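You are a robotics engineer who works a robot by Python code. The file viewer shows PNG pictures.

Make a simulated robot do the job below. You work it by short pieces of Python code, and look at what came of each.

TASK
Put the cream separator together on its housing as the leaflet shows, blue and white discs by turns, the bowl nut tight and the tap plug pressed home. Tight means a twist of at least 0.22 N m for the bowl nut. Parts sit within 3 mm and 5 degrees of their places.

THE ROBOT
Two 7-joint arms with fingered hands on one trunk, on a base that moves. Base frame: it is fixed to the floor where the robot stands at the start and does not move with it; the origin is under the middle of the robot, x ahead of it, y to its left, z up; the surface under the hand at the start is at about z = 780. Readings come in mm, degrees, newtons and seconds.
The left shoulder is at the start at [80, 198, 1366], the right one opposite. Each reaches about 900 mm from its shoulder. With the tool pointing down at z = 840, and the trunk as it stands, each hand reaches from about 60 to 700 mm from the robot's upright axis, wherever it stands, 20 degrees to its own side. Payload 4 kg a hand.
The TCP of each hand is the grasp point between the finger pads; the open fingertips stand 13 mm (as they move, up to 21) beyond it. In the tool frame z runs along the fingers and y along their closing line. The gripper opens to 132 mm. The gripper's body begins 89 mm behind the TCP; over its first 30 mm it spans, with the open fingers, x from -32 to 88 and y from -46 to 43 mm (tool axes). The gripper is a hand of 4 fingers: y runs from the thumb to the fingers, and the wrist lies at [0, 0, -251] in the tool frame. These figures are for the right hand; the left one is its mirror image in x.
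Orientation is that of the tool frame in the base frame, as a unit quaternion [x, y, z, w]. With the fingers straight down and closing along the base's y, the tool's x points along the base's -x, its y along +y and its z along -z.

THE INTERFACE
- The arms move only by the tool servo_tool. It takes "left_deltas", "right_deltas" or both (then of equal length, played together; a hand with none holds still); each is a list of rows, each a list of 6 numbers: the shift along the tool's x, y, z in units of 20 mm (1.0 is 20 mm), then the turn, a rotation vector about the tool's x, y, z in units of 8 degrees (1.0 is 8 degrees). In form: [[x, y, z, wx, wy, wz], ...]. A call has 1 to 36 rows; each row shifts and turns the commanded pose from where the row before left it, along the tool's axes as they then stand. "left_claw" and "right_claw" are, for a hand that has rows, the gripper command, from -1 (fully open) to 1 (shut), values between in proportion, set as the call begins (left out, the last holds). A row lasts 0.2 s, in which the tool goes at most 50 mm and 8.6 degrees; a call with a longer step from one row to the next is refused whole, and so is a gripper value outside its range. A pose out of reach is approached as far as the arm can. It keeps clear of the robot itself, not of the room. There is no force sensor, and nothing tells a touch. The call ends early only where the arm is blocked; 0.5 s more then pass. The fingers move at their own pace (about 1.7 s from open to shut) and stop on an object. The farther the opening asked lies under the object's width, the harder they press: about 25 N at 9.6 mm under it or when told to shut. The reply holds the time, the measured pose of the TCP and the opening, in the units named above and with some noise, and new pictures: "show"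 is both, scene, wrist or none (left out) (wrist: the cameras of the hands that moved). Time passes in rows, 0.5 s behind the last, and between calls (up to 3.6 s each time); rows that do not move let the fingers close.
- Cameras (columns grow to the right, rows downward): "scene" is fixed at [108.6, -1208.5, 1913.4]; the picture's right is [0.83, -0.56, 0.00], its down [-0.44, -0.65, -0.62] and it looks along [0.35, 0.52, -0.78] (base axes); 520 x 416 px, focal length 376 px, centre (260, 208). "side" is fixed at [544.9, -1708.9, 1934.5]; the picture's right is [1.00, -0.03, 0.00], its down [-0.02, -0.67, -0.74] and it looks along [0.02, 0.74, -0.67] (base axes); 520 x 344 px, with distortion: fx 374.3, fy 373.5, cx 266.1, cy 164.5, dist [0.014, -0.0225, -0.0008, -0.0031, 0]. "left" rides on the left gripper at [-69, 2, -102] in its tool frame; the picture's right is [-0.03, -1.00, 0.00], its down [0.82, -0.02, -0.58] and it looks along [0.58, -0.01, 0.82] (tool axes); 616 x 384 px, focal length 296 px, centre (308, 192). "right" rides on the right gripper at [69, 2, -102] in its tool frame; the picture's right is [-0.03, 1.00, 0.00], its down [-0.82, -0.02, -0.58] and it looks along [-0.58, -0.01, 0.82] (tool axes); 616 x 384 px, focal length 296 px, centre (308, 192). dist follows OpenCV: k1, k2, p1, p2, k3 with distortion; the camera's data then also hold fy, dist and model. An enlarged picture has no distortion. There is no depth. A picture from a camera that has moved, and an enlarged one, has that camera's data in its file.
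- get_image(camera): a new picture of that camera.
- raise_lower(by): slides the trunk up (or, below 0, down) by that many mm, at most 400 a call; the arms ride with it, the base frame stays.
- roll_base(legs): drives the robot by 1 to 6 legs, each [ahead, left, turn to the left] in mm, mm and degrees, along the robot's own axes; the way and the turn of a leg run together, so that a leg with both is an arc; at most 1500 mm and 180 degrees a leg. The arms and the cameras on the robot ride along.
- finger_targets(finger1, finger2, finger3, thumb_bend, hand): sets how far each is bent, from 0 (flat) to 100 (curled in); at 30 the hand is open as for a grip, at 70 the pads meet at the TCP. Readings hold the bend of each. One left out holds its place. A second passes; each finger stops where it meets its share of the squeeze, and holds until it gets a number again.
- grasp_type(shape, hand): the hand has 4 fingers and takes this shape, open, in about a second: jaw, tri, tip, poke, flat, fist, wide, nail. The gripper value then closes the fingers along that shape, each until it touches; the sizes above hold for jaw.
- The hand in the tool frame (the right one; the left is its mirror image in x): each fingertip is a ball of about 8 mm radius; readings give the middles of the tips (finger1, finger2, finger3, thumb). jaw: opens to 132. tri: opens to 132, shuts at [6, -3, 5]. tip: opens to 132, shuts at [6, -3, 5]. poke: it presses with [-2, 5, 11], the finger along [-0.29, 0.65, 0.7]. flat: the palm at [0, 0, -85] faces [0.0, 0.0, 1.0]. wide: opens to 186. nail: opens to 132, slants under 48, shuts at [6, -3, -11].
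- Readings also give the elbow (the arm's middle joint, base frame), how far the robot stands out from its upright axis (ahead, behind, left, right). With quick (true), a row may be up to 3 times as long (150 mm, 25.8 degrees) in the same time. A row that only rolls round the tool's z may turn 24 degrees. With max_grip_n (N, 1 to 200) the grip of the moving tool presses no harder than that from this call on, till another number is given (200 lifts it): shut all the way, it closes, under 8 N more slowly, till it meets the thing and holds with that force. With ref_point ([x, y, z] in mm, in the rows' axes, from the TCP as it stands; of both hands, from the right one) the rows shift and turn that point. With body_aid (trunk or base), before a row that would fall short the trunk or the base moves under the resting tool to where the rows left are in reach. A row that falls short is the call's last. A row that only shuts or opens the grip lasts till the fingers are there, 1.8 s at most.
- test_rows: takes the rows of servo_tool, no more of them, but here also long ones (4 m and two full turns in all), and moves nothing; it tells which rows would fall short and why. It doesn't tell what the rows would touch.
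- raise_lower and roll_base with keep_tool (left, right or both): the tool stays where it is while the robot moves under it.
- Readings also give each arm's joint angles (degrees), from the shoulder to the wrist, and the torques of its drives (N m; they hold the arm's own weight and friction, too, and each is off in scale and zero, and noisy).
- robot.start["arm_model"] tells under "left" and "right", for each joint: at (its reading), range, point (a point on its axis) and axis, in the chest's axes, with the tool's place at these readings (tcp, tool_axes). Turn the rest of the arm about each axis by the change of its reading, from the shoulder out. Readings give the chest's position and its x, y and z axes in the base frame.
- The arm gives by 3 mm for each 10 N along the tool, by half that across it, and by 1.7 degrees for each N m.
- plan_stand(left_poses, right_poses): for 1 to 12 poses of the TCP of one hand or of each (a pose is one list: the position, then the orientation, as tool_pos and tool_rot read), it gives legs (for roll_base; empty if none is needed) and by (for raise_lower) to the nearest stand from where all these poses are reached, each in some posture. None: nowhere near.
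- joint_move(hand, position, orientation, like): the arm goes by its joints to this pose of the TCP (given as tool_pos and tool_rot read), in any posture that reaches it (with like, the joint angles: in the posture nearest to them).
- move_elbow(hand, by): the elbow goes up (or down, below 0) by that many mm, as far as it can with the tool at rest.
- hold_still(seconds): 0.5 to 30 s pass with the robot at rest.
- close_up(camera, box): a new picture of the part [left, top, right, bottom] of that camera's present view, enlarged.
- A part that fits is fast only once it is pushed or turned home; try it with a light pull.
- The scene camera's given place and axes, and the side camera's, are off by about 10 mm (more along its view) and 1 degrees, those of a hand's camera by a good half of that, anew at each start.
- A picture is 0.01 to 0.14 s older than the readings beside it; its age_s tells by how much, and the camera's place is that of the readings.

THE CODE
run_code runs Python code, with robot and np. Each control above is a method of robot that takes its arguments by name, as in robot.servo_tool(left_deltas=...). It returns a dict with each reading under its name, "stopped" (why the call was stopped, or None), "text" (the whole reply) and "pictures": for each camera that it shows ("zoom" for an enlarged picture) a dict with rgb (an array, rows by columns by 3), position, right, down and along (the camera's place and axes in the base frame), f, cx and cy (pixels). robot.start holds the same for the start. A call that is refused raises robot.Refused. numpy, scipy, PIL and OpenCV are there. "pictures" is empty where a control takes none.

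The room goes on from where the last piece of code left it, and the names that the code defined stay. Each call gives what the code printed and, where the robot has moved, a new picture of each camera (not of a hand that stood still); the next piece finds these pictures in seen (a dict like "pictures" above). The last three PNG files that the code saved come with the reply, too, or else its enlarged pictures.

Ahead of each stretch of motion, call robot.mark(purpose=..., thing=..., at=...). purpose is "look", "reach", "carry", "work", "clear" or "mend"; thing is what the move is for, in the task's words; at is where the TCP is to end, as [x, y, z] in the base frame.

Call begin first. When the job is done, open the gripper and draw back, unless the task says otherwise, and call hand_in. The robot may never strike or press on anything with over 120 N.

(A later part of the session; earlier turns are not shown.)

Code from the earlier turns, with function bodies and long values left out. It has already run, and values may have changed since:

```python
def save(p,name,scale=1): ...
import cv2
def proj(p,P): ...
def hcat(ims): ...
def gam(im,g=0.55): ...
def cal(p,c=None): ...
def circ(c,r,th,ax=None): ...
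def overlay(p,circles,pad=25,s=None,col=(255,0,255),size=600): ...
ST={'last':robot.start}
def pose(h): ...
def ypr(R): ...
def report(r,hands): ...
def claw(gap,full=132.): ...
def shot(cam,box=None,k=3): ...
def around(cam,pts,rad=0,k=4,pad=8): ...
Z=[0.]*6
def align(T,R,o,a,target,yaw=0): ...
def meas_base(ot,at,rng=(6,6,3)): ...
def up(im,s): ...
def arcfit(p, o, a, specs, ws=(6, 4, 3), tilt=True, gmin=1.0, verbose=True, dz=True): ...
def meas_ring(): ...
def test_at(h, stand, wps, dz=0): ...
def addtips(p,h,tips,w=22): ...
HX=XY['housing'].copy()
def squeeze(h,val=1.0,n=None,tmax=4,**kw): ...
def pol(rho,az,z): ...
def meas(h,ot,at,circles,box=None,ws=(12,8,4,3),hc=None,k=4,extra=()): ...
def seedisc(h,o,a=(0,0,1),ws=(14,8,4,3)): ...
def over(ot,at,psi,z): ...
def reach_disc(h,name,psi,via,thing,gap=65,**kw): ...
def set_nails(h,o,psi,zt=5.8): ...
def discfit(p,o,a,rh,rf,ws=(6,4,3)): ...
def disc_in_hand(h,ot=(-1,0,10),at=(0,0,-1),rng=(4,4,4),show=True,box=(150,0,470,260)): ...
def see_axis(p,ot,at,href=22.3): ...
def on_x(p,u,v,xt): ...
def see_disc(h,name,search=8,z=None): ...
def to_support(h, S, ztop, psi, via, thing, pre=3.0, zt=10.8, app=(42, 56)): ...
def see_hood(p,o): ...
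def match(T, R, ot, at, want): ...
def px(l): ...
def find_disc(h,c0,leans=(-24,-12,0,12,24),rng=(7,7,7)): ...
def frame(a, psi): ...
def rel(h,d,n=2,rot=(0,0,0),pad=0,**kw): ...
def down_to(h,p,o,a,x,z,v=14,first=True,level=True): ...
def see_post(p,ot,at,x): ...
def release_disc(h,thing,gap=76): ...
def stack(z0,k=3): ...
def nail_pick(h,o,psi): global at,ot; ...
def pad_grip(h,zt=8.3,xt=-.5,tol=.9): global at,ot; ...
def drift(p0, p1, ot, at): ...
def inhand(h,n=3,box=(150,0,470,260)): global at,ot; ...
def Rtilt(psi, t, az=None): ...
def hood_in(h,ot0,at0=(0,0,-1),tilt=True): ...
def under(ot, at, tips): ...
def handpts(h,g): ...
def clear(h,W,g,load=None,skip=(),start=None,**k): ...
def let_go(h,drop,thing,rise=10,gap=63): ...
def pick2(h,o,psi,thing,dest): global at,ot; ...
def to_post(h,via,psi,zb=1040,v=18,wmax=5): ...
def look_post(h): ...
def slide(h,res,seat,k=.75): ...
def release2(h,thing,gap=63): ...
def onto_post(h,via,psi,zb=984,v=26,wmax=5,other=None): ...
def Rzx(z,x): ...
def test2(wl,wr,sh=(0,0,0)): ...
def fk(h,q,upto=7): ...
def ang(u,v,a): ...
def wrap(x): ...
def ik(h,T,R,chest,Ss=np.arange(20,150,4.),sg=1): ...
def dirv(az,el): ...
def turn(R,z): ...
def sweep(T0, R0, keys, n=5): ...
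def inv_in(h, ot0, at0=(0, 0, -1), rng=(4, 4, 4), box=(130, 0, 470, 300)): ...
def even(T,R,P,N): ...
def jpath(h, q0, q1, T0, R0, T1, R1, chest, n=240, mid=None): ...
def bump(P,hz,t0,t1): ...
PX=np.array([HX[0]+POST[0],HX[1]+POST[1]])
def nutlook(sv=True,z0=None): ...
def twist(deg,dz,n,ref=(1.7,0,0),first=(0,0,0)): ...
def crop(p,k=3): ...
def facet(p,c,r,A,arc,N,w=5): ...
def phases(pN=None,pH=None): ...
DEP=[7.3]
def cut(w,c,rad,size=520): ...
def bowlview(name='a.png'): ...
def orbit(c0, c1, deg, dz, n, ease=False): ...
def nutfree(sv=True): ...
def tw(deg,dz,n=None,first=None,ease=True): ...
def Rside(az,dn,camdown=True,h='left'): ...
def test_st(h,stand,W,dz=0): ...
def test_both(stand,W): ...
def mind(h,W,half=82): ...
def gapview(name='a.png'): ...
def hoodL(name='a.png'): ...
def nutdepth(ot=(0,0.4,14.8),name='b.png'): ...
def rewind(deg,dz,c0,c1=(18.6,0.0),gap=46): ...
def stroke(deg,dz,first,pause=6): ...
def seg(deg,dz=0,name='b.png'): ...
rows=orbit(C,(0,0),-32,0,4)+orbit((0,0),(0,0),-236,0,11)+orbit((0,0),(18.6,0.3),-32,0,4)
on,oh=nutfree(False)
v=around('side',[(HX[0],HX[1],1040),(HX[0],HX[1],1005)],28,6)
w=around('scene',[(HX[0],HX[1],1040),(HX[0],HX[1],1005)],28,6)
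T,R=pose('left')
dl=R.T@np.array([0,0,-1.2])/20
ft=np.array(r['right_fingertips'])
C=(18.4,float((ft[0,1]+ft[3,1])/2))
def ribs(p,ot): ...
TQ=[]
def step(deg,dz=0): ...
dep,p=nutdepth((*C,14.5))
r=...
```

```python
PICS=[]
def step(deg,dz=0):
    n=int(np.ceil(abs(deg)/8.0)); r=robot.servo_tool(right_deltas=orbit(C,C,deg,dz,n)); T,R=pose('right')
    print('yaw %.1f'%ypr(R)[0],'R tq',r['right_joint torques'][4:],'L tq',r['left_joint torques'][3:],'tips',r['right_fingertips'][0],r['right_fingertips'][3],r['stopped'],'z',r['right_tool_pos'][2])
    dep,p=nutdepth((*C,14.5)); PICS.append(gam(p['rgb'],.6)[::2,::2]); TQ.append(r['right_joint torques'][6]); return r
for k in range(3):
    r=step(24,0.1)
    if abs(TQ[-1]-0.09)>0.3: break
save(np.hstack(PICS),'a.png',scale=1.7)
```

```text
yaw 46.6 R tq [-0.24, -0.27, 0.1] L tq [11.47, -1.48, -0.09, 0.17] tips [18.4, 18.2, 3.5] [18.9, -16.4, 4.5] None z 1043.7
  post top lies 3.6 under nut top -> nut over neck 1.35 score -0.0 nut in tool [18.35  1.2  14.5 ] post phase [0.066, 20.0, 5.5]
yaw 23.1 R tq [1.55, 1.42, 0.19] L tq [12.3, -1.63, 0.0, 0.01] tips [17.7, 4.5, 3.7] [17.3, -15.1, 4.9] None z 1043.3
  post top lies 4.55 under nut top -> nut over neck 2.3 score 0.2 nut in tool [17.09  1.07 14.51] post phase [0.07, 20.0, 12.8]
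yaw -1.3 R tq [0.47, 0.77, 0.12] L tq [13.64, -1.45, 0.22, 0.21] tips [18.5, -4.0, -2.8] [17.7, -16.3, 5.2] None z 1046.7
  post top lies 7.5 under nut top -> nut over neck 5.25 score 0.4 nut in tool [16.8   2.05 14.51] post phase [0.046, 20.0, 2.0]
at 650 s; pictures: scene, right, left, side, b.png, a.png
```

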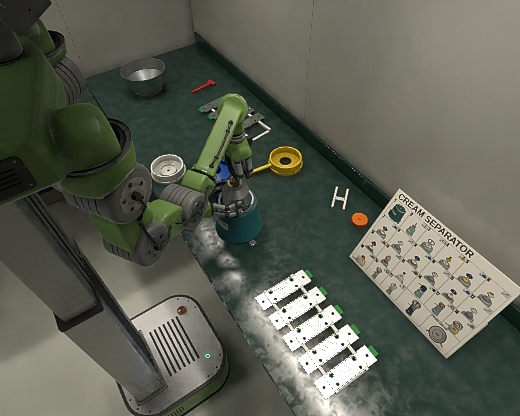

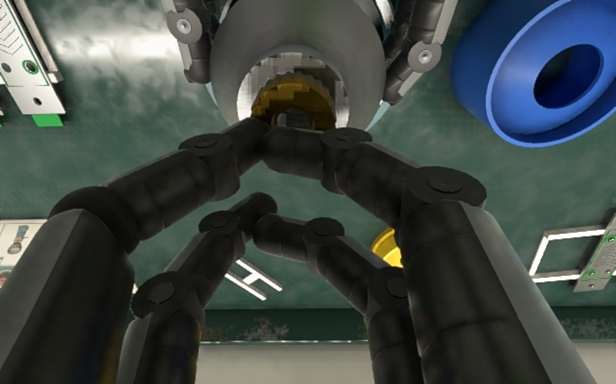

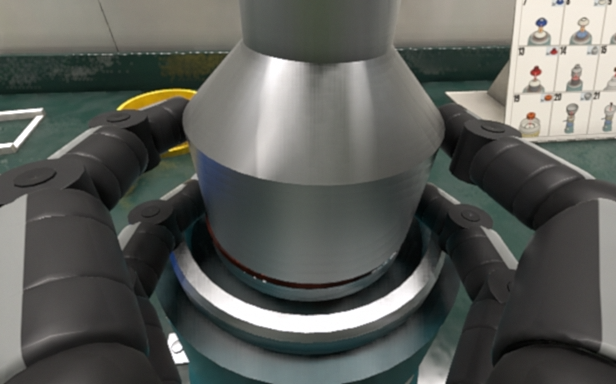

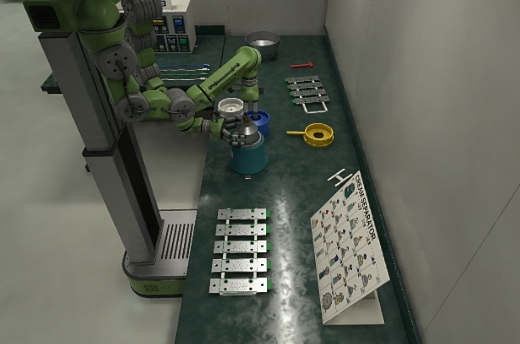

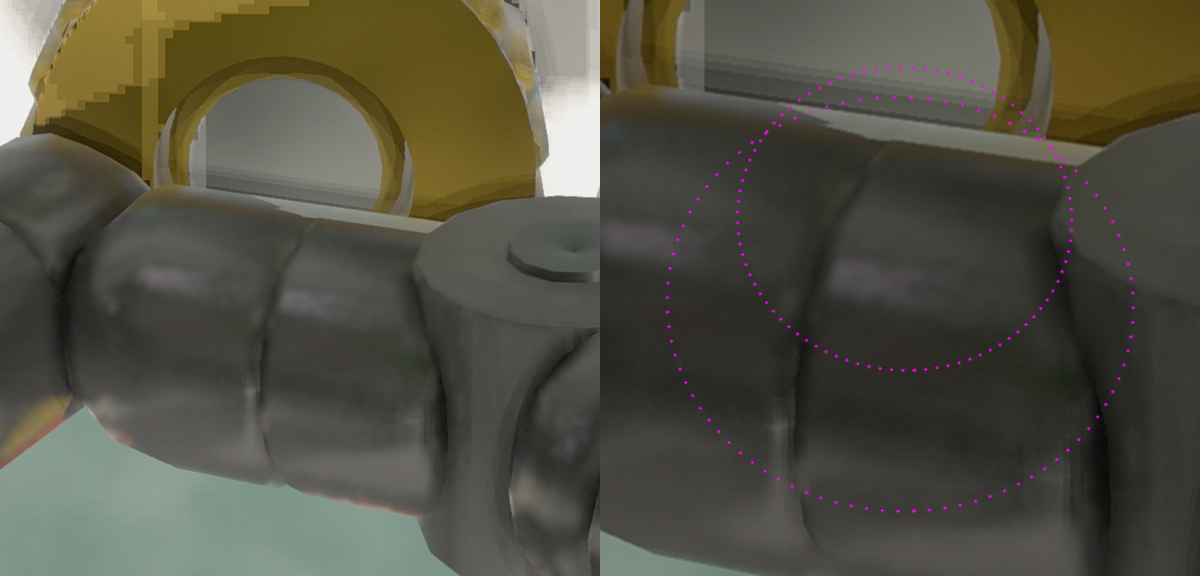

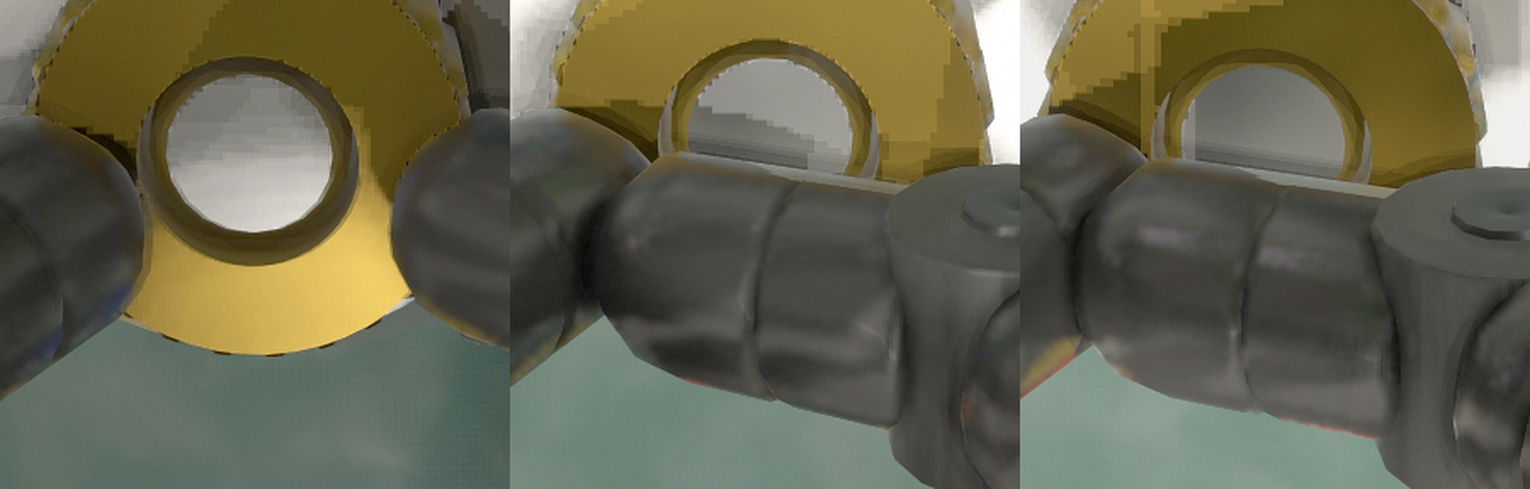

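```python
print(r['text'][:2600])
v=around('side',[(HX[0]-40,HX[1],1060),(HX[0],HX[1],920)],70,6);w=around('scene',[(HX[0]-40,HX[1],1060),(HX[0],HX[1],920)],70,6); save(hcat([up(gam(v['rgb'],.7),2),up(gam(w['rgb'],.7),2)]),'c.png')
```

```text
t: 649.2
left_tool_pos: [489.1, -439.6, 956.4]
left_tool_rot: [0.053, 0.74, -0.048, 0.668]
left_finger_gap: 81.2
left_shape: nail
left_bend: [45.0, 44.0, 44.0, 45.0]
left_fingertips: [[-17.8, 49.3, 3.6], [17.7, 50.4, 5.1], [17.1, -50.1, 3.4], [-17.9, -50.5, 4.8]]
left_joint angles: [-48.0, -30.7, 11.2, 90.1, 63.9, 48.2, 10.0]
left_joint torques: [0.77, 5.13, 7.69, 13.64, -1.45, 0.22, 0.21]
left_elbow: [59.3, -198.9, 1115.4]
right_tool_pos: [519.2, -441.7, 1046.7]
right_tool_rot: [0.011, 1.0, 0.0, 0.004]
right_finger_gap: 5.5
right_shape: jaw
right_bend: [77.0, 80.0, 63.0, 66.0]
right_fingertips: [[18.5, -4.0, -2.8], [-17.9, -10.7, -4.6], [-17.7, -15.8, 9.5], [17.7, -16.3, 5.2]]
right_joint angles: [-31.3, 1.8, 53.2, 60.4, 114.7, 154.0, 56.8]
right_joint torques: [-1.56, 4.51, 5.3, 1.88, 0.47, 0.77, 0.12]
right_elbow: [266.4, -590.9, 1200.6]
right joints allow a turn about the tool's z of: [120.0, -250.0]
trunk travel left (down, up): [-840.0, 0.0]
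robot x, y, heading: [47.5, -478.5, -0.5]
stands out: [526.0, 275.0, 354.0, 289.0]
chest position: [47.9, -476.1, 1432.2]
chest axes: [[1.0, -0.0094, 0.0007], [0.0094, 1.0, -0.0011], [-0.0007, 0.0011, 1.0]]
at 653 s; pictures: c.png
```

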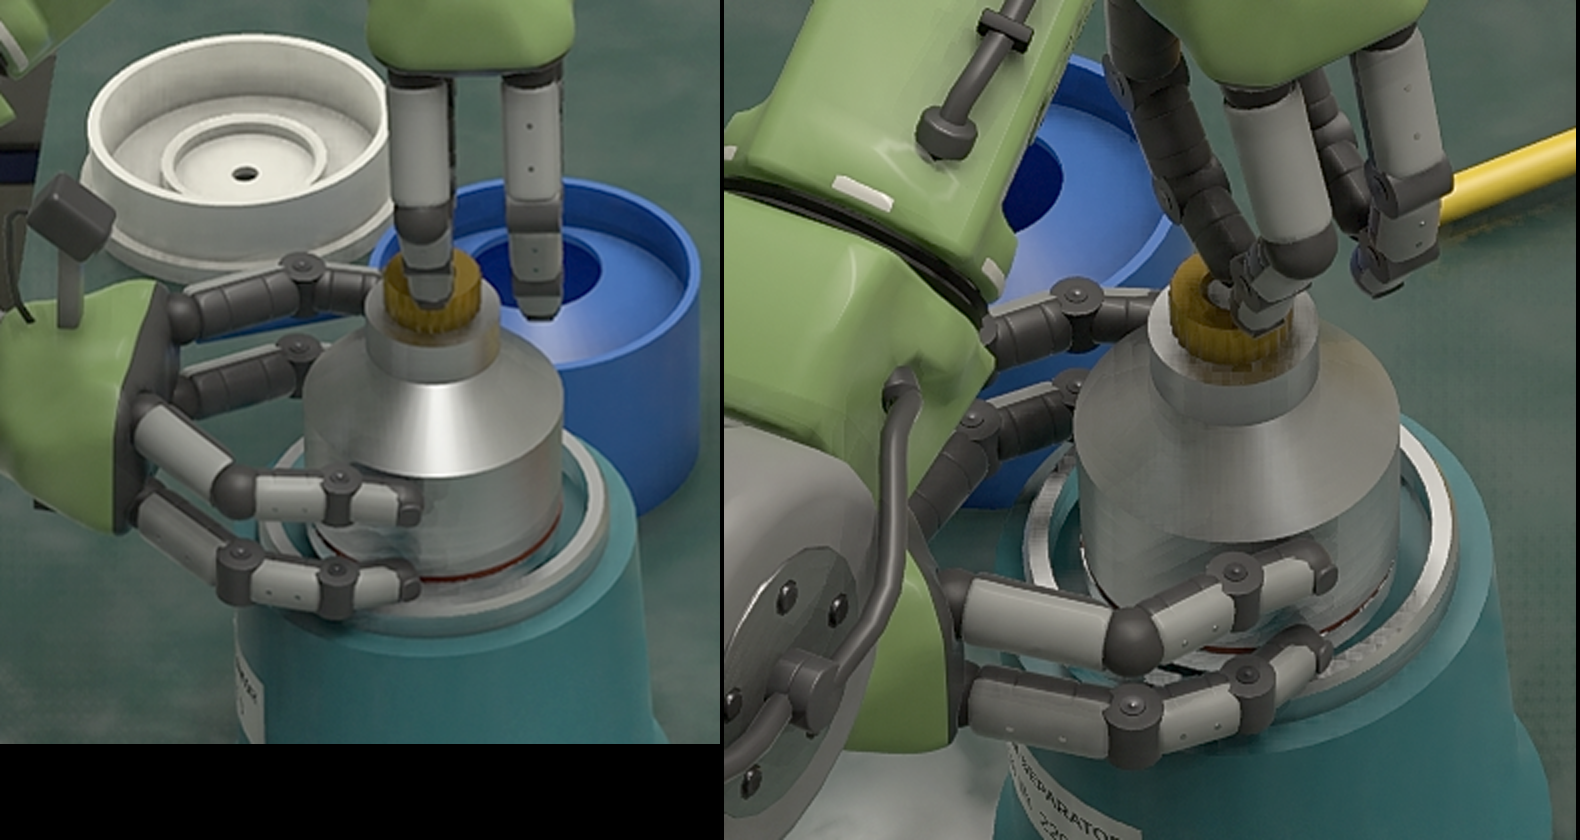

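```python
robot.mark(purpose='mend',thing='bowl nut',at=[497.5,-441.1,1033.5])
T,R=pose('left'); dl=R.T@np.array([0,0,2.8])/20
rr=[[0,0,-0.35,0,0,0],[0,0,-0.3,0,0,0],Z,Z]+orbit(C,(0.5,0),-32,6,4)+orbit((0.5,0),(0.5,0),-60,6.3,4)
ll=[Z,Z,[*map(float,dl),0,0,0]]+[Z]*(len(rr)-3)
r=robot.servo_tool(right_deltas=rr,left_deltas=ll,right_claw=claw(44),left_claw=claw(98),max_grip_n=25); report(r,['left','right']); print(r['left_joint torques'],r['right_joint torques'])
DEP[0]=2.0
on,oh=nutfree(False); dep,pN=nutdepth(on); hm=hoodL()
```

```text
left t 656.9 pos [ 493.93 -442.21  961.64] yaw/tx/ty [-8.17, 79.96, -8.03] read [494.0, -442.3, 962.2] gap 97.4 q [-48, -31, 12, 91, 65, 48, 9] cz 1432.6
right t 656.9 pos [ 497.85 -439.27 1034.31] yaw/tx/ty [90.72, -0.21, 0.18] read [497.8, -440.4, 1034.2] gap 43.9 q [-33, -10, 75, 44, 128, 138, -21] cz 1432.6
[0.04, 1.07, 5.32, 10.08, -0.84, 0.35, 0.22] [-0.64, 11.21, 13.44, 7.76, 0.09, 0.1, 0.17]
  nut in tool [-0.31  0.56 15.8 ] neck in tool [ 0.11  0.42 16.03]
  post top lies 1.9 under nut top -> nut over neck -0.35 score 144.9 nut in tool [-0.5   0.55 16.08] post phase [0.029, 20.0, 10.8]
  origin [ 498.27 -441.13  935.13] lean [-0.69 -0.  ] n 165 med 0.21
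hood wall mid in tool [3.05 1.67 4.48]
at 657 s; pictures: scene, right, left, side, b.png, a.png
```

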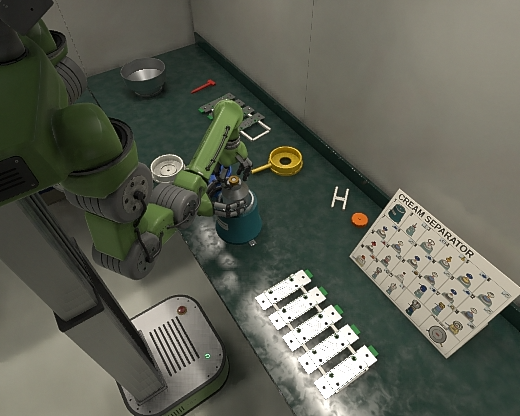

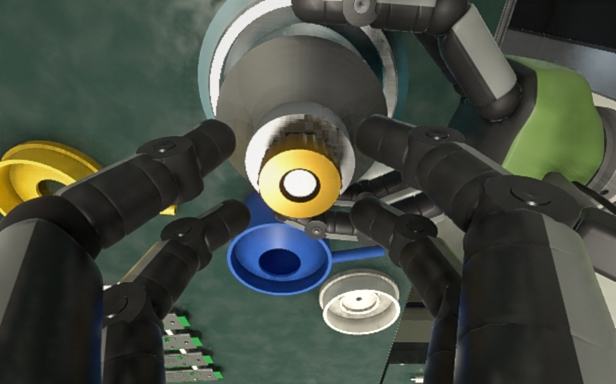

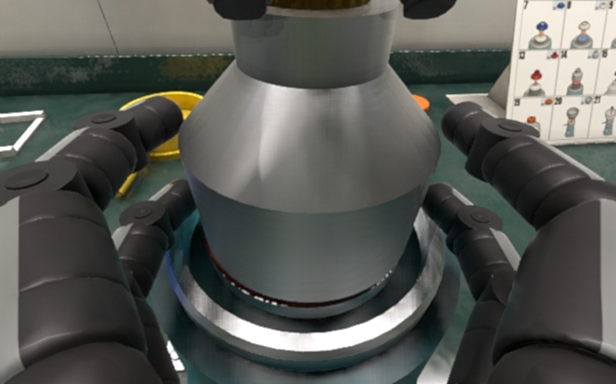

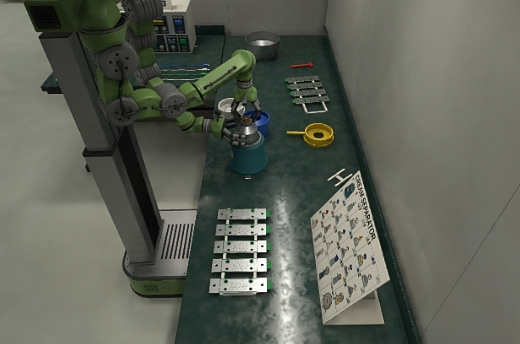

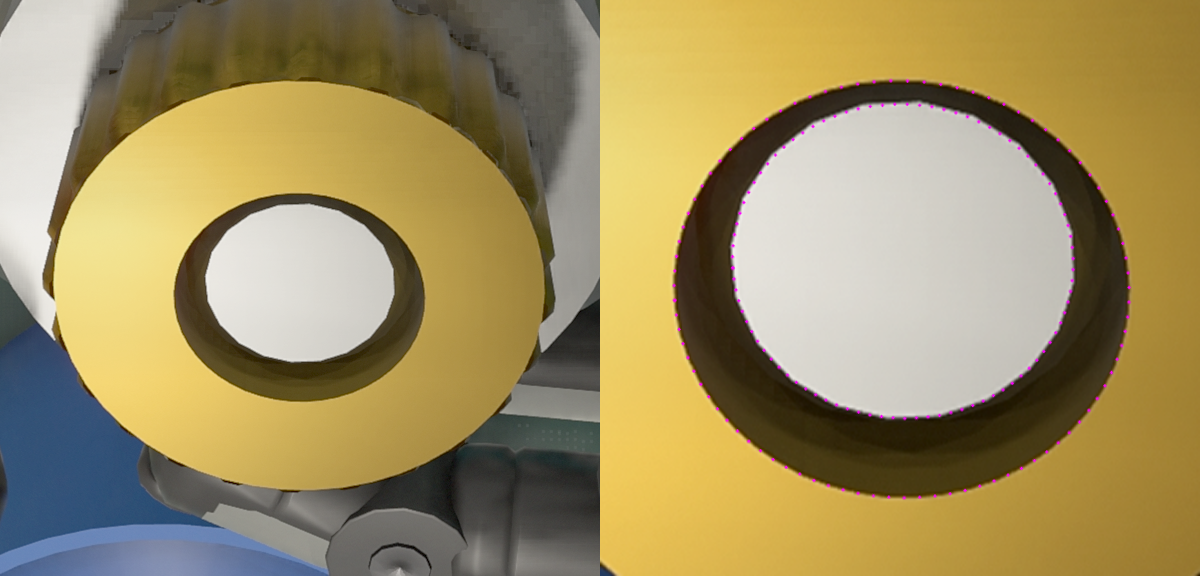

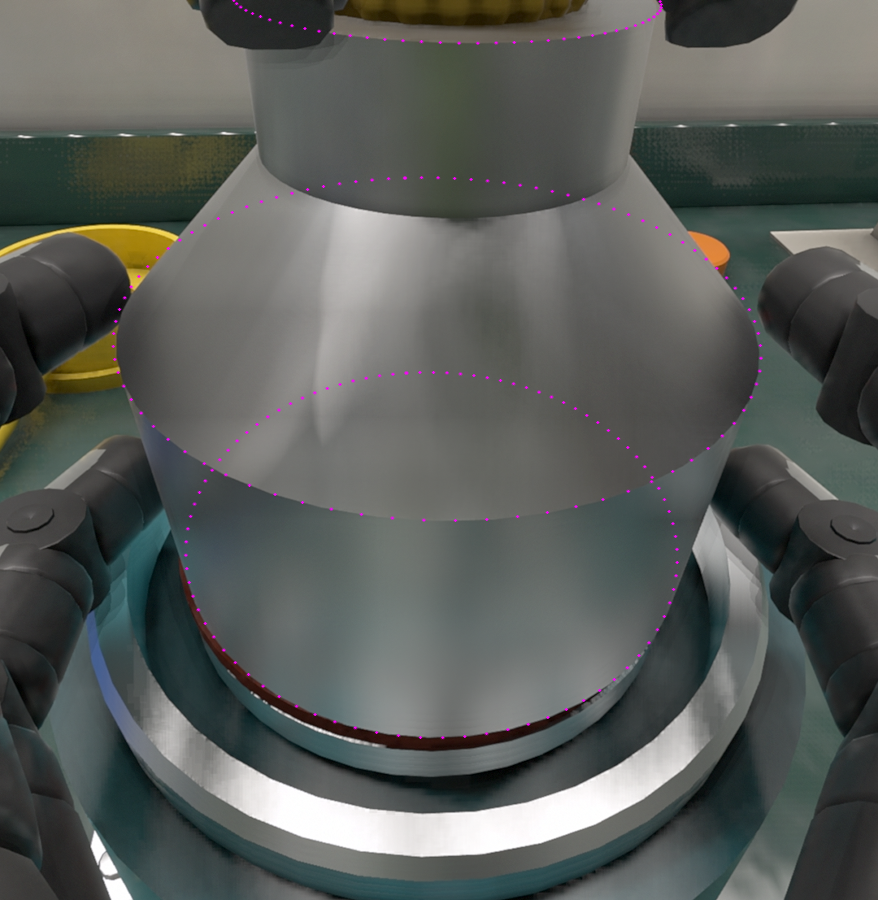

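```python
robot.mark(purpose='work',thing='bowl nut',at=[497.5,-441.1,1033])
T,R=pose('left'); dl=R.T@np.array([0,0,-2.0])/20
ll=[[0.07,0.07,0,0,0,0]]+[Z]*4+[[*map(float,dl),0,0,0],Z]; rr=[[-0.04,0.015,0.05,0,0,0]]+[Z]*6
r=robot.servo_tool(left_deltas=ll,right_deltas=rr,left_claw=claw(74),right_claw=claw(30)); report(r,['left','right'])
def tq(n=3):
    L=[];Lq=[]
    for i in range(n):
        r=robot.hold_still(seconds=0.5); L.append(r['right_joint torques']); Lq.append(r['left_joint torques'])
    print('  J7',[x[6] for x in L],'R mean',np.round(np.mean(L,0),2).tolist(),'L',np.round(np.mean(Lq,0),2).tolist()); return np.mean(L,0)
print(r['right_joint torques'],r['left_joint torques'])
on,oh=nutfree(False)
r=robot.servo_tool(right_deltas=[[float(on[0]-0.6)/20,float(on[1]-0.2)/20,0,0,0,0]]+[Z]*4,right_claw=claw(4)); report(r,['right']); print(r['right_fingertips'],r['right_joint torques'])
dep,pN=nutdepth((0.6,0.2,15))
```

```text
left t 659.5 pos [ 489.96 -439.85  958.45] yaw/tx/ty [-7.07, 80.12, -8.01] read [489.2, -439.4, 957.4] gap 80.1 q [-48, -31, 11, 90, 64, 49, 10] cz 1432.2
right t 659.5 pos [ 499.94 -440.01 1031.25] yaw/tx/ty [90.59, -0.14, 0.21] read [498.9, -439.6, 1033.7] gap 30.0 q [-33, -10, 74, 44, 128, 138, -21] cz 1432.2
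[-0.27, 11.43, 13.56, 7.68, 0.02, 0.21, 0.05] [0.84, 2.19, 5.91, 12.14, -1.62, 0.42, 0.09]
  nut in tool [ 2.98  4.82 13.9 ] neck in tool [ 2.4   4.47 13.55]
right t 663.7 pos [ 497.69 -440.64 1038.25] yaw/tx/ty [91.05, 0.65, 0.36] read [497.6, -441.3, 1038.1] gap 8.3 q [-33, -12, 77, 44, 126, 139, -22] cz 1425.0
[[17.5, 10.2, 5.0], [-17.7, 9.1, 4.9], [-17.8, -16.0, 5.1], [21.7, -13.2, 4.5]] [-0.75, 5.54, 8.71, 4.41, 0.26, 1.28, 0.29]
  post top lies 3.1 under nut top -> nut over neck 0.85 score 1.2 nut in tool [-0.38  0.02 15.  ] post phase [0.002, 20.0, 1.7]
at 664 s; pictures: scene, right, left, side, b.png
```

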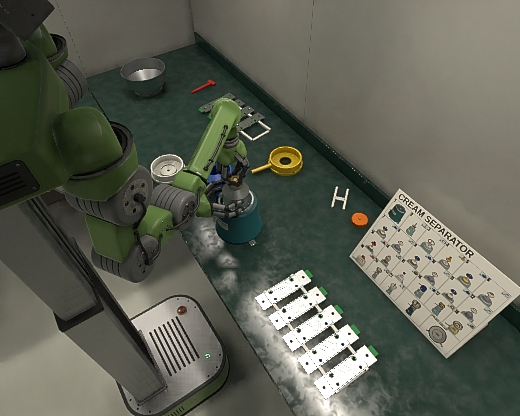

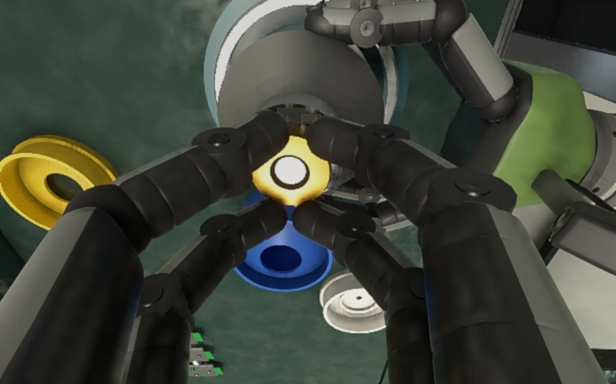

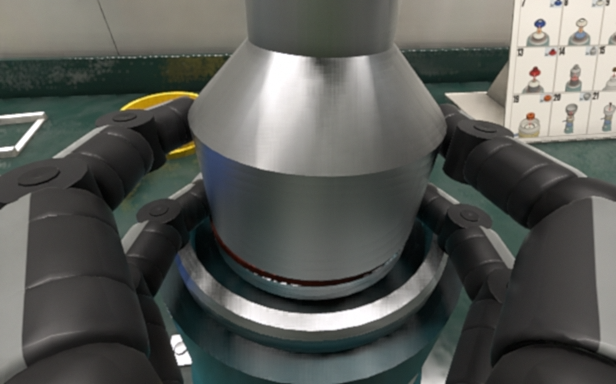

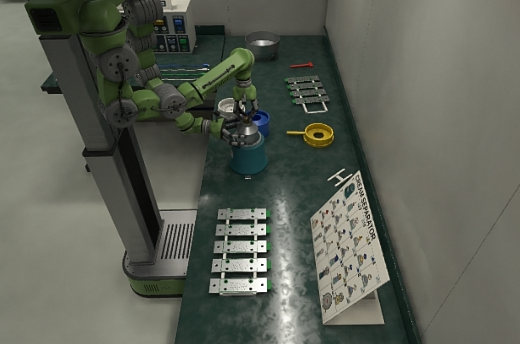

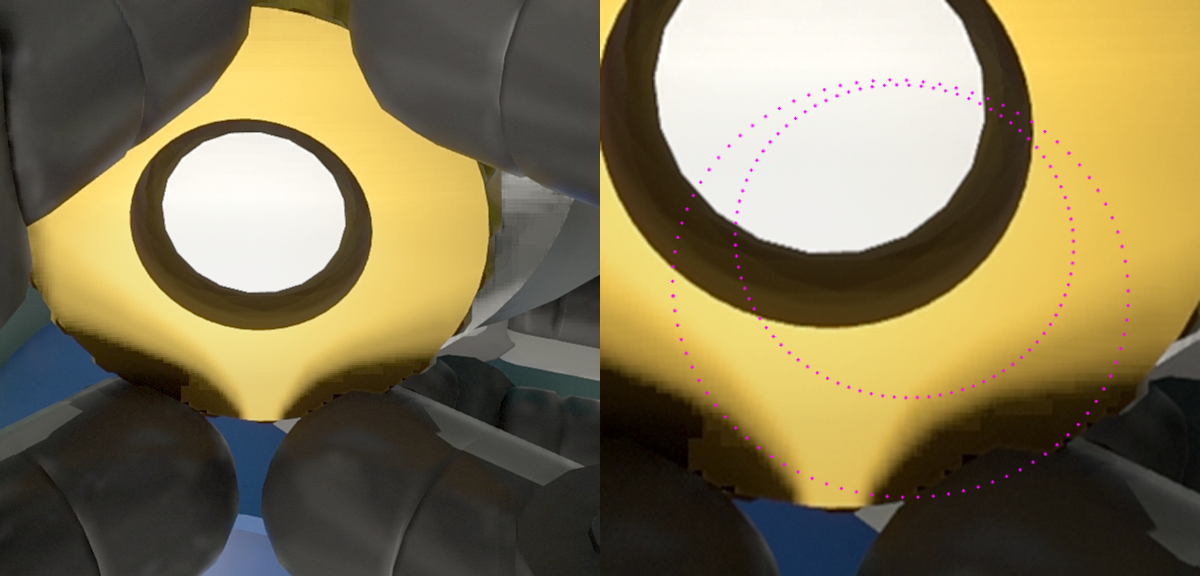

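```python
print(r['left_tool_pos'],r['left_fingertips'],r['left_joint torques'],r['chest position'],r['chest axes'])
hm=hoodL()
v=around('side',[(HX[0]-40,HX[1],1060),(HX[0],HX[1],920)],70,6);w=around('scene',[(HX[0]-40,HX[1],1060),(HX[0],HX[1],920)],70,6); save(hcat([up(gam(v['rgb'],.7),2),up(gam(w['rgb'],.7),2)]),'c.png')
for x in (v,w):
    arcfit(x,np.array([*PX,935]),np.array([0,0,1.]),[(23.7,84.4,'near'),(45.8,46.1,'near'),(45.8,0,'near')],ws=(12,8,5,3),tilt=True,dz=False)
```

```text
[489.1, -437.8, 957.7] [[-18.5, 48.6, 4.7], [18.3, 49.0, 5.2], [17.7, -51.9, 4.0], [-17.2, -50.9, 4.5]] [2.84, 3.77, 6.77, 11.48, -0.36, 0.99, -0.12] [50.3, -475.4, 1425.0] [[1.0, -0.0093, -0.0005], [0.0093, 1.0, -0.0016], [0.0005, 0.0016, 1.0]]
  origin [ 497.31 -442.22  934.87] lean [0. 0.] n 75 med 0.85
hood wall mid in tool [-0.21 -0.59  8.37]
  origin [ 498.74 -442.54  935.  ] lean [ 1.43 -0.8 ] n 184 med 0.52
  origin [ 495.45 -445.09  935.  ] lean [3.18 0.75] n 161 med 0.35
at 664 s; pictures: a.png, c.png
```

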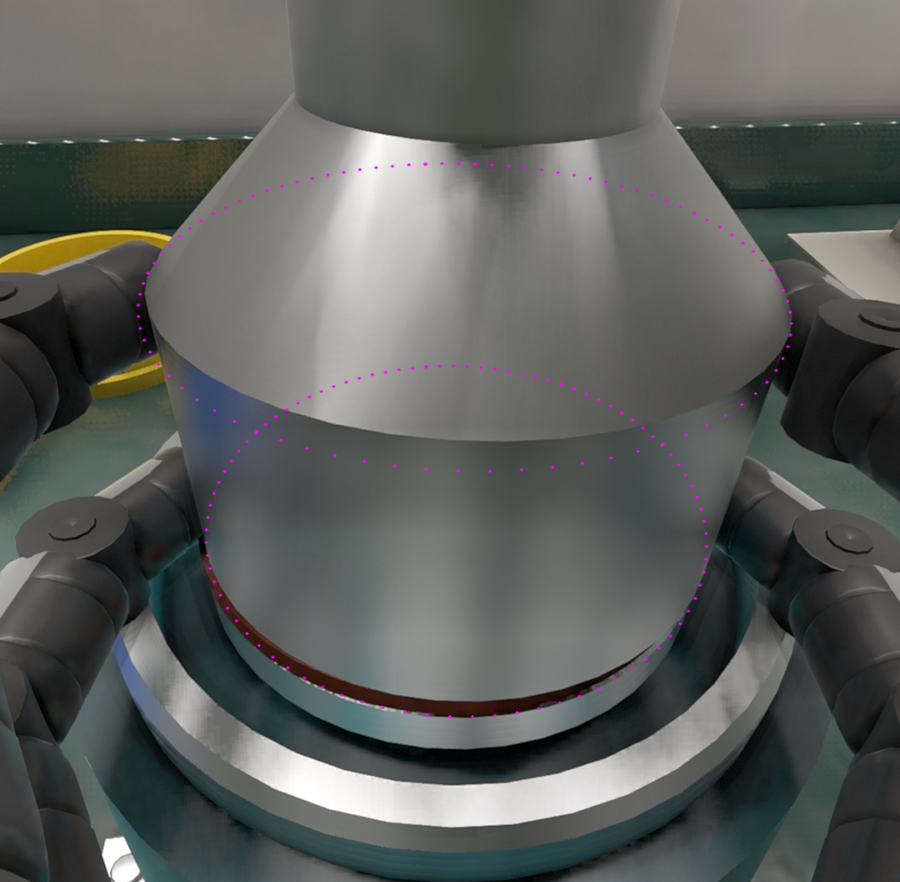

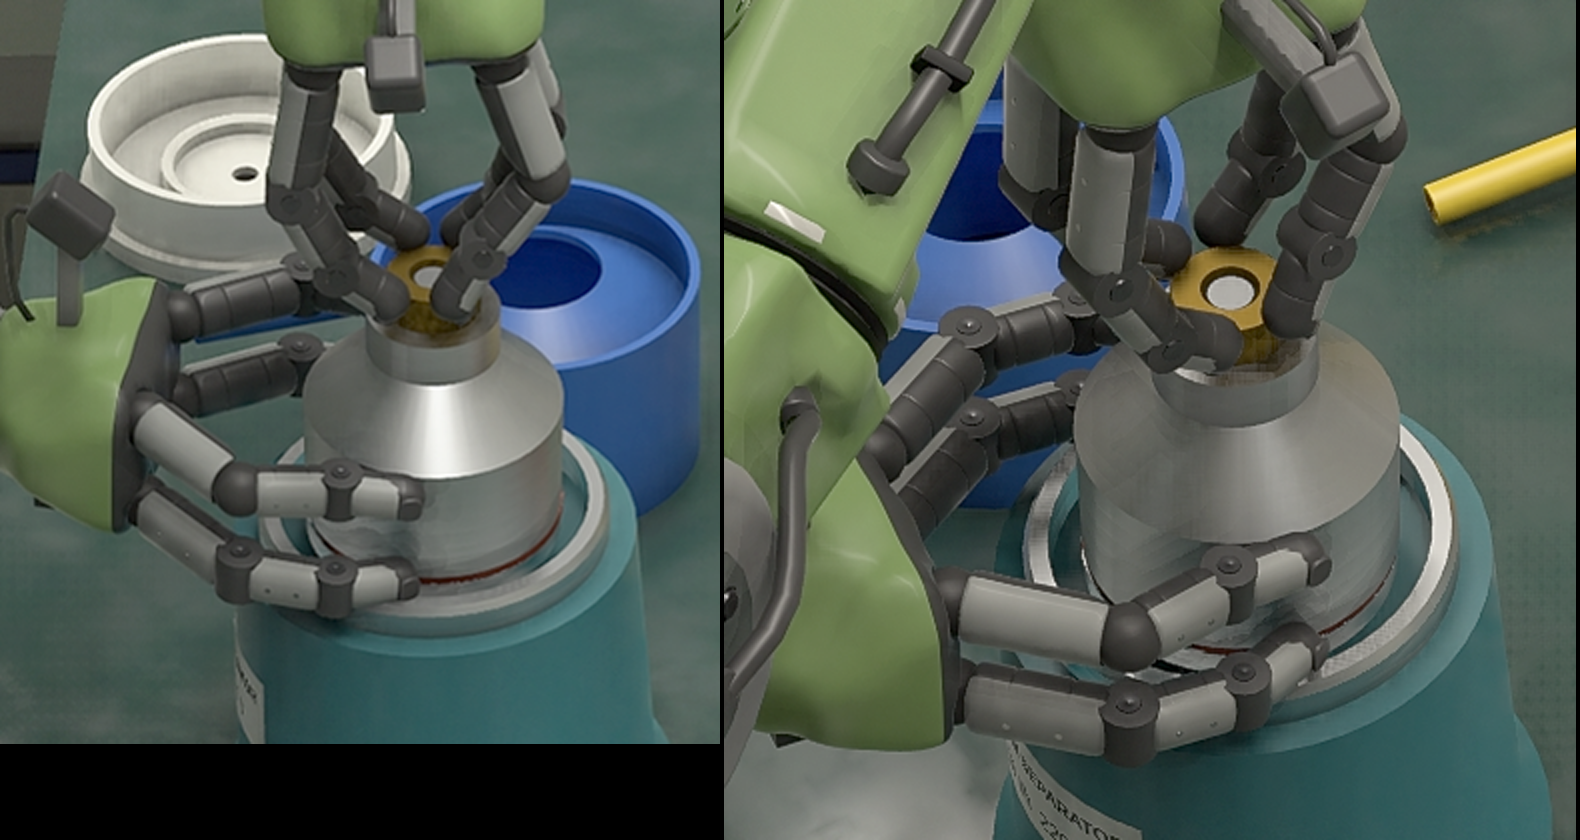

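```python
robot.mark(purpose='mend',thing='bowl nut',at=[497.5,-441.1,1033.5])
T,R=pose('left'); dl=R.T@np.array([0,0,3.0])/20
rr=[[0,0,-0.2,0,0,0],Z,Z,[-0.12,-0.2,0,0,0,0],[0,0,0.2,0,0,0],Z]
ll=[Z,[*map(float,dl),0,0,0]]+[Z]*4
r=robot.servo_tool(right_deltas=rr,left_deltas=ll,right_claw=claw(44),left_claw=claw(98),max_grip_n=16); report(r,['left','right']); print(r['left_joint torques'],r['right_joint torques'])
DEP[0]=1.9
on,oh=nutfree(True); dep,pN=nutdepth(on); hm=hoodL('c.png')
```

```text
left t 666.1 pos [ 493.85 -441.19  960.47] yaw/tx/ty [-6.76, 80.01, -7.98] read [492.3, -439.2, 959.6] gap 98.9 q [-47, -32, 12, 93, 66, 47, 8] cz 1425.1
right t 666.1 pos [ 497.15 -441.84 1031.39] yaw/tx/ty [91.03, -0.06, 0.08] read [496.8, -441.9, 1033.0] gap 44.1 q [-33, -11, 76, 44, 127, 139, -22] cz 1425.1
[0.79, 1.06, 4.11, 9.53, -0.78, 0.14, 0.24] [-0.91, 11.12, 13.51, 7.66, 0.07, 0.15, 0.04]
  nut in tool [-0.63  0.31 14.04] neck in tool [-0.23  0.33 14.16]
  post top lies 1.9 under nut top -> nut over neck -0.35 score 147.5 nut in tool [-0.64  0.32 14.04] post phase [0.031, 20.0, 11.3]
  origin [ 498.98 -442.97  935.34] lean [-0.73  0.11] n 165 med 0.3
hood wall mid in tool [ 1.57 -1.04  5.52]
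at 666 s; pictures: scene, right, left, side, a.png, b.png, c.png
```

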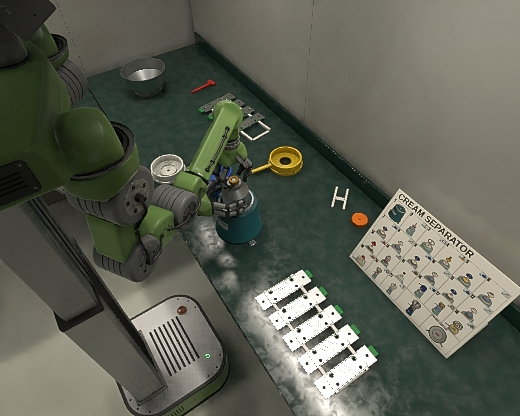

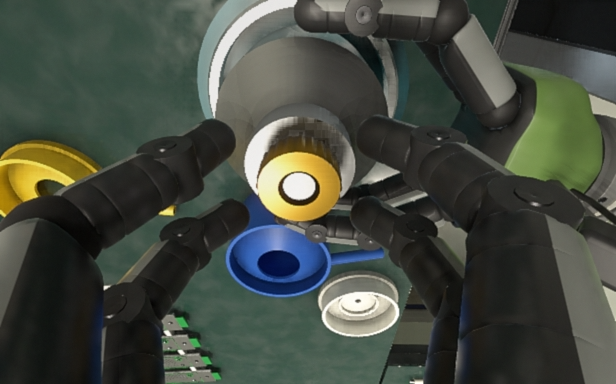

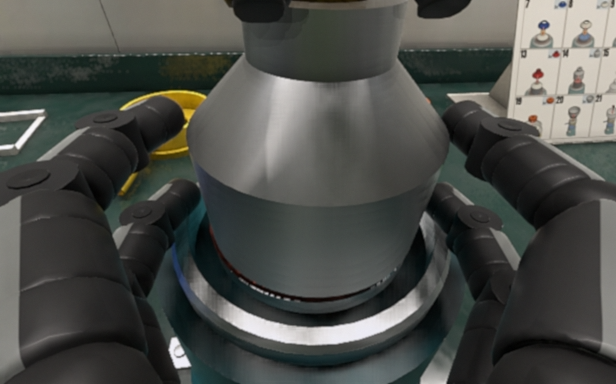

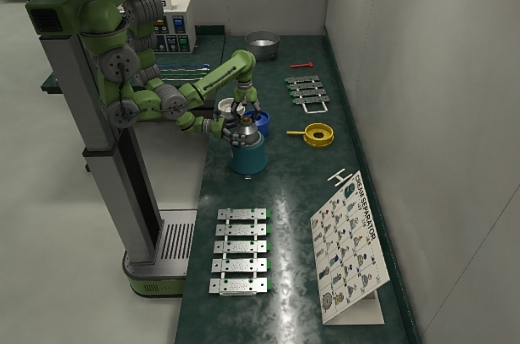

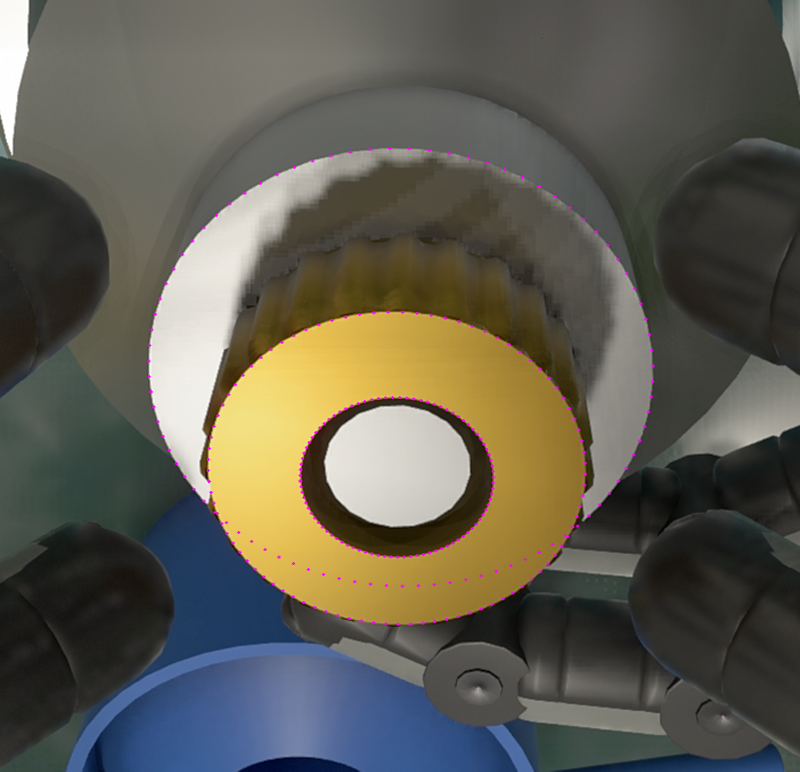

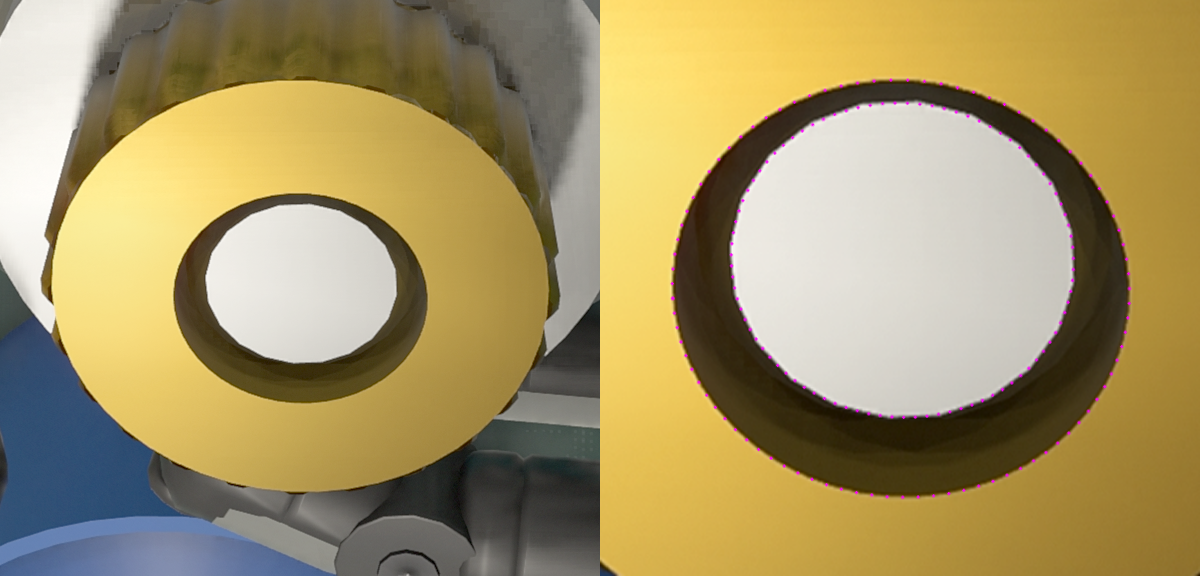

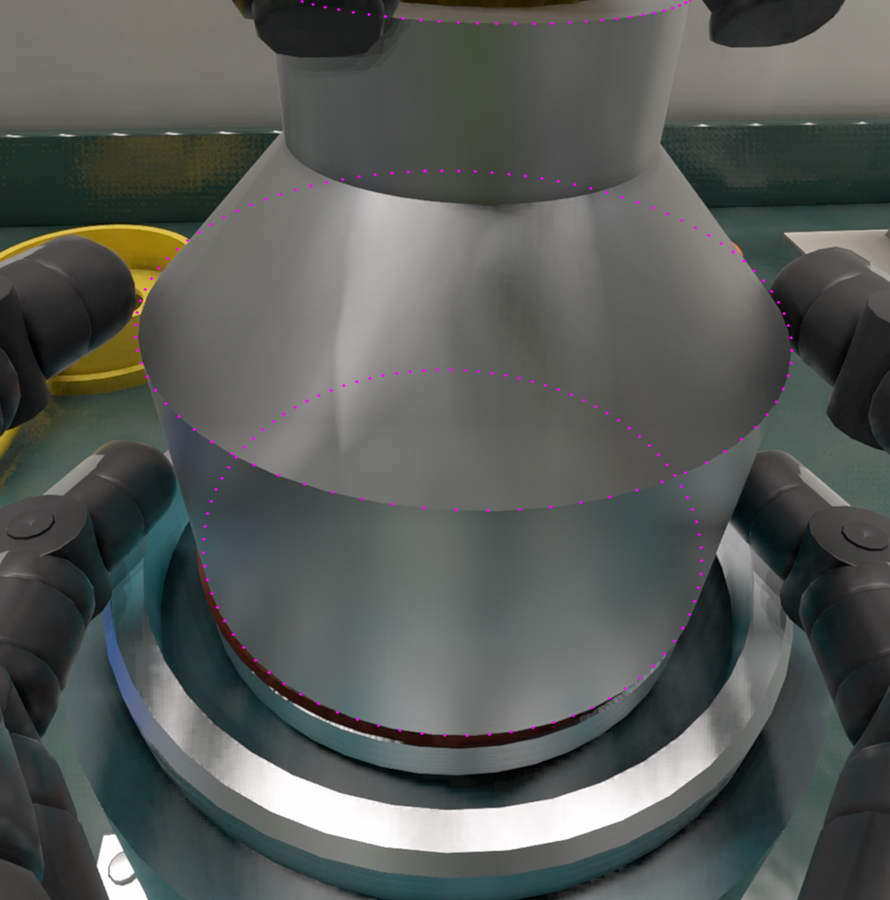

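```python
r=robot.servo_tool(left_deltas=[[-0.03,-0.05,0.11,0,0,0],Z]); r=robot.servo_tool(left_deltas=[Z]*6,left_claw=claw(74)); report(r,['left','right']); print(r['left_joint torques'],r['left_fingertips'],r['right_joint torques'])
on,oh=nutfree(False); hm=hoodL('c.png')
```

```text
left t 668.6 pos [ 490.49 -440.49  959.33] yaw/tx/ty [-8.18, 79.97, -7.92] read [490.7, -440.7, 957.7] gap 81.1 q [-48, -32, 12, 92, 66, 48, 7] cz 1425.4
right t 668.6 pos [ 496.26 -440.04 1033.46] yaw/tx/ty [90.95, 0.06, -0.04] read [496.3, -441.1, 1034.4] gap 44.1 q [-33, -11, 76, 44, 127, 139, -22] cz 1425.4
[3.02, 6.52, 7.78, 14.53, -2.13, 0.61, 0.12] [[-17.4, 50.9, 3.6], [17.9, 50.2, 5.1], [17.5, -50.6, 4.5], [-18.1, -50.0, 5.7]] [-0.34, 11.16, 13.38, 7.08, 0.12, 0.11, 0.1]
  nut in tool [ 2.49  1.22 16.  ] neck in tool [ 0.84  0.48 15.65]
  origin [ 498.31 -442.85  935.4 ] lean [-0.  0.] n 60 med 0.46
hood wall mid in tool [ 0.91 -0.89  8.1 ]
at 672 s; pictures: scene, left, side, c.png
```

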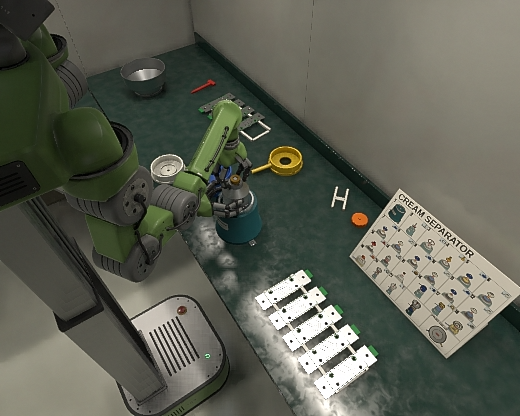

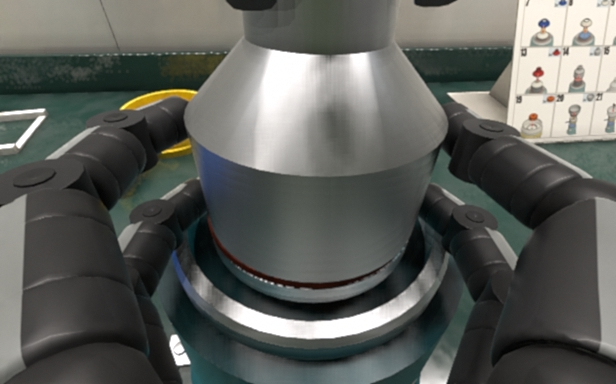

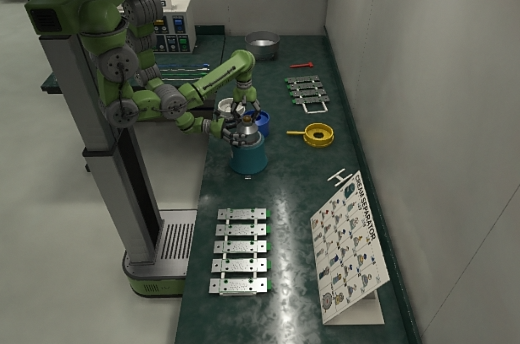

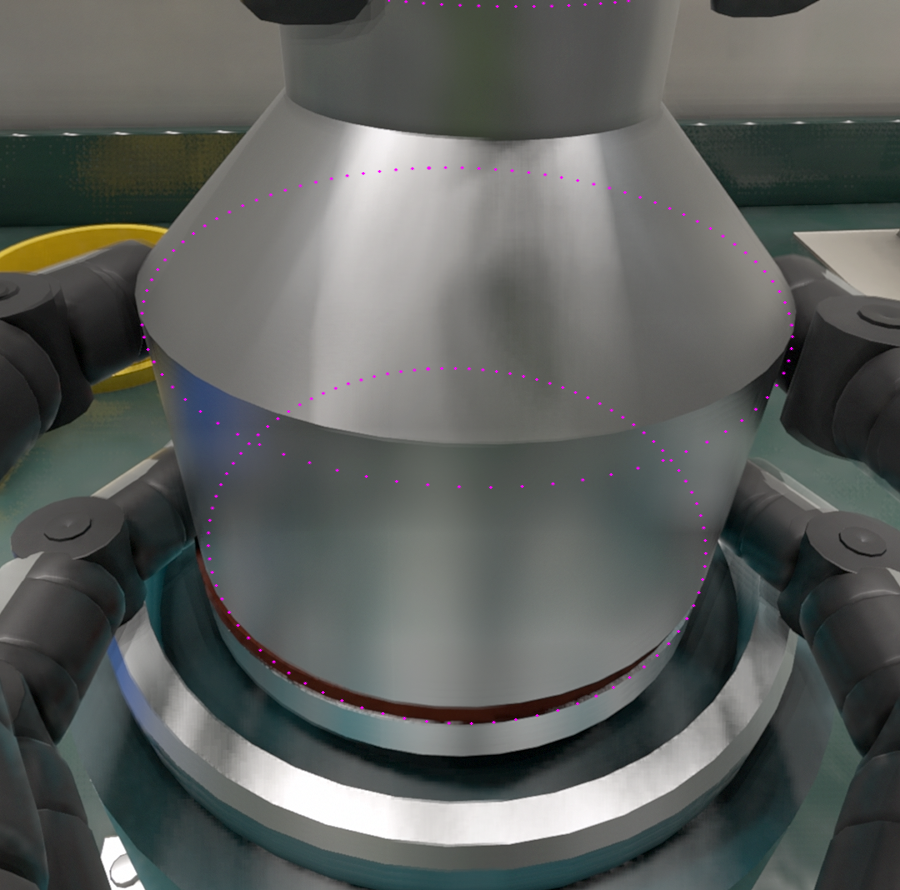

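```python
p=shot('left',[130,0,490,384],3); T,R=p['tool']
oh,ah=arcfit(p,np.array([498,-442,939.]),np.array([0.02,0,1.]),[(45.8,46.1,'near'),(45.8,0,'near'),(23.7,69.0,'near')],ws=(30,20,14,8,5,3),tilt=True,gmin=.5); g=ST['geo']
o2,a2=arcfit(p,np.array([498,-442,933.5]),np.array([0,0,1.]),[(55.8,0,'near'),(60.0,0,'near')],ws=(14,8,5,3),tilt=False,gmin=.5)
print('in tool',R.T@(oh+ah*23-T)); im1=overlay(p,g+ST['geo'],pad=200,size=800)
p=shot('right',[170,0,450,260],4); T,R=p['tool']
o,a=arcfit(p,np.array([*PX,1019]),np.array([0,0,1.]),[(23.7,0,'all'),(16.15,14.35,'all'),(8.3,14.35,'all'),(45.8,-38.3,'near')],ws=(30,20,12,8,5,3),tilt=True,gmin=.5); print(R.T@(o-T))
save(hcat([im1,overlay(p,ST['geo'],pad=40,size=800)]),'a.png')
v=around('side',[(HX[0]-40,HX[1],1060),(HX[0],HX[1],920)],70,6);w=around('scene',[(HX[0]-40,HX[1],1060),(HX[0],HX[1],920)],70,6); save(hcat([up(gam(v['rgb'],.7),2),up(gam(w['rgb'],.7),2)]),'c.png')
```

```text
origin [ 499.36 -441.19  937.  ] lean [ 2.48 -0.75] n 185 med 0.42
  origin [ 498.26 -440.88  933.87] lean [-0. -0.] n 84 med 0.27
in tool [-1.41 -0.13  8.85]
  origin [ 496.49 -441.76 1016.76] lean [-5.2  1. ] n 106 med 0.94
[ 1.15  0.3  15.72]
at 672 s; pictures: a.png, c.png
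```

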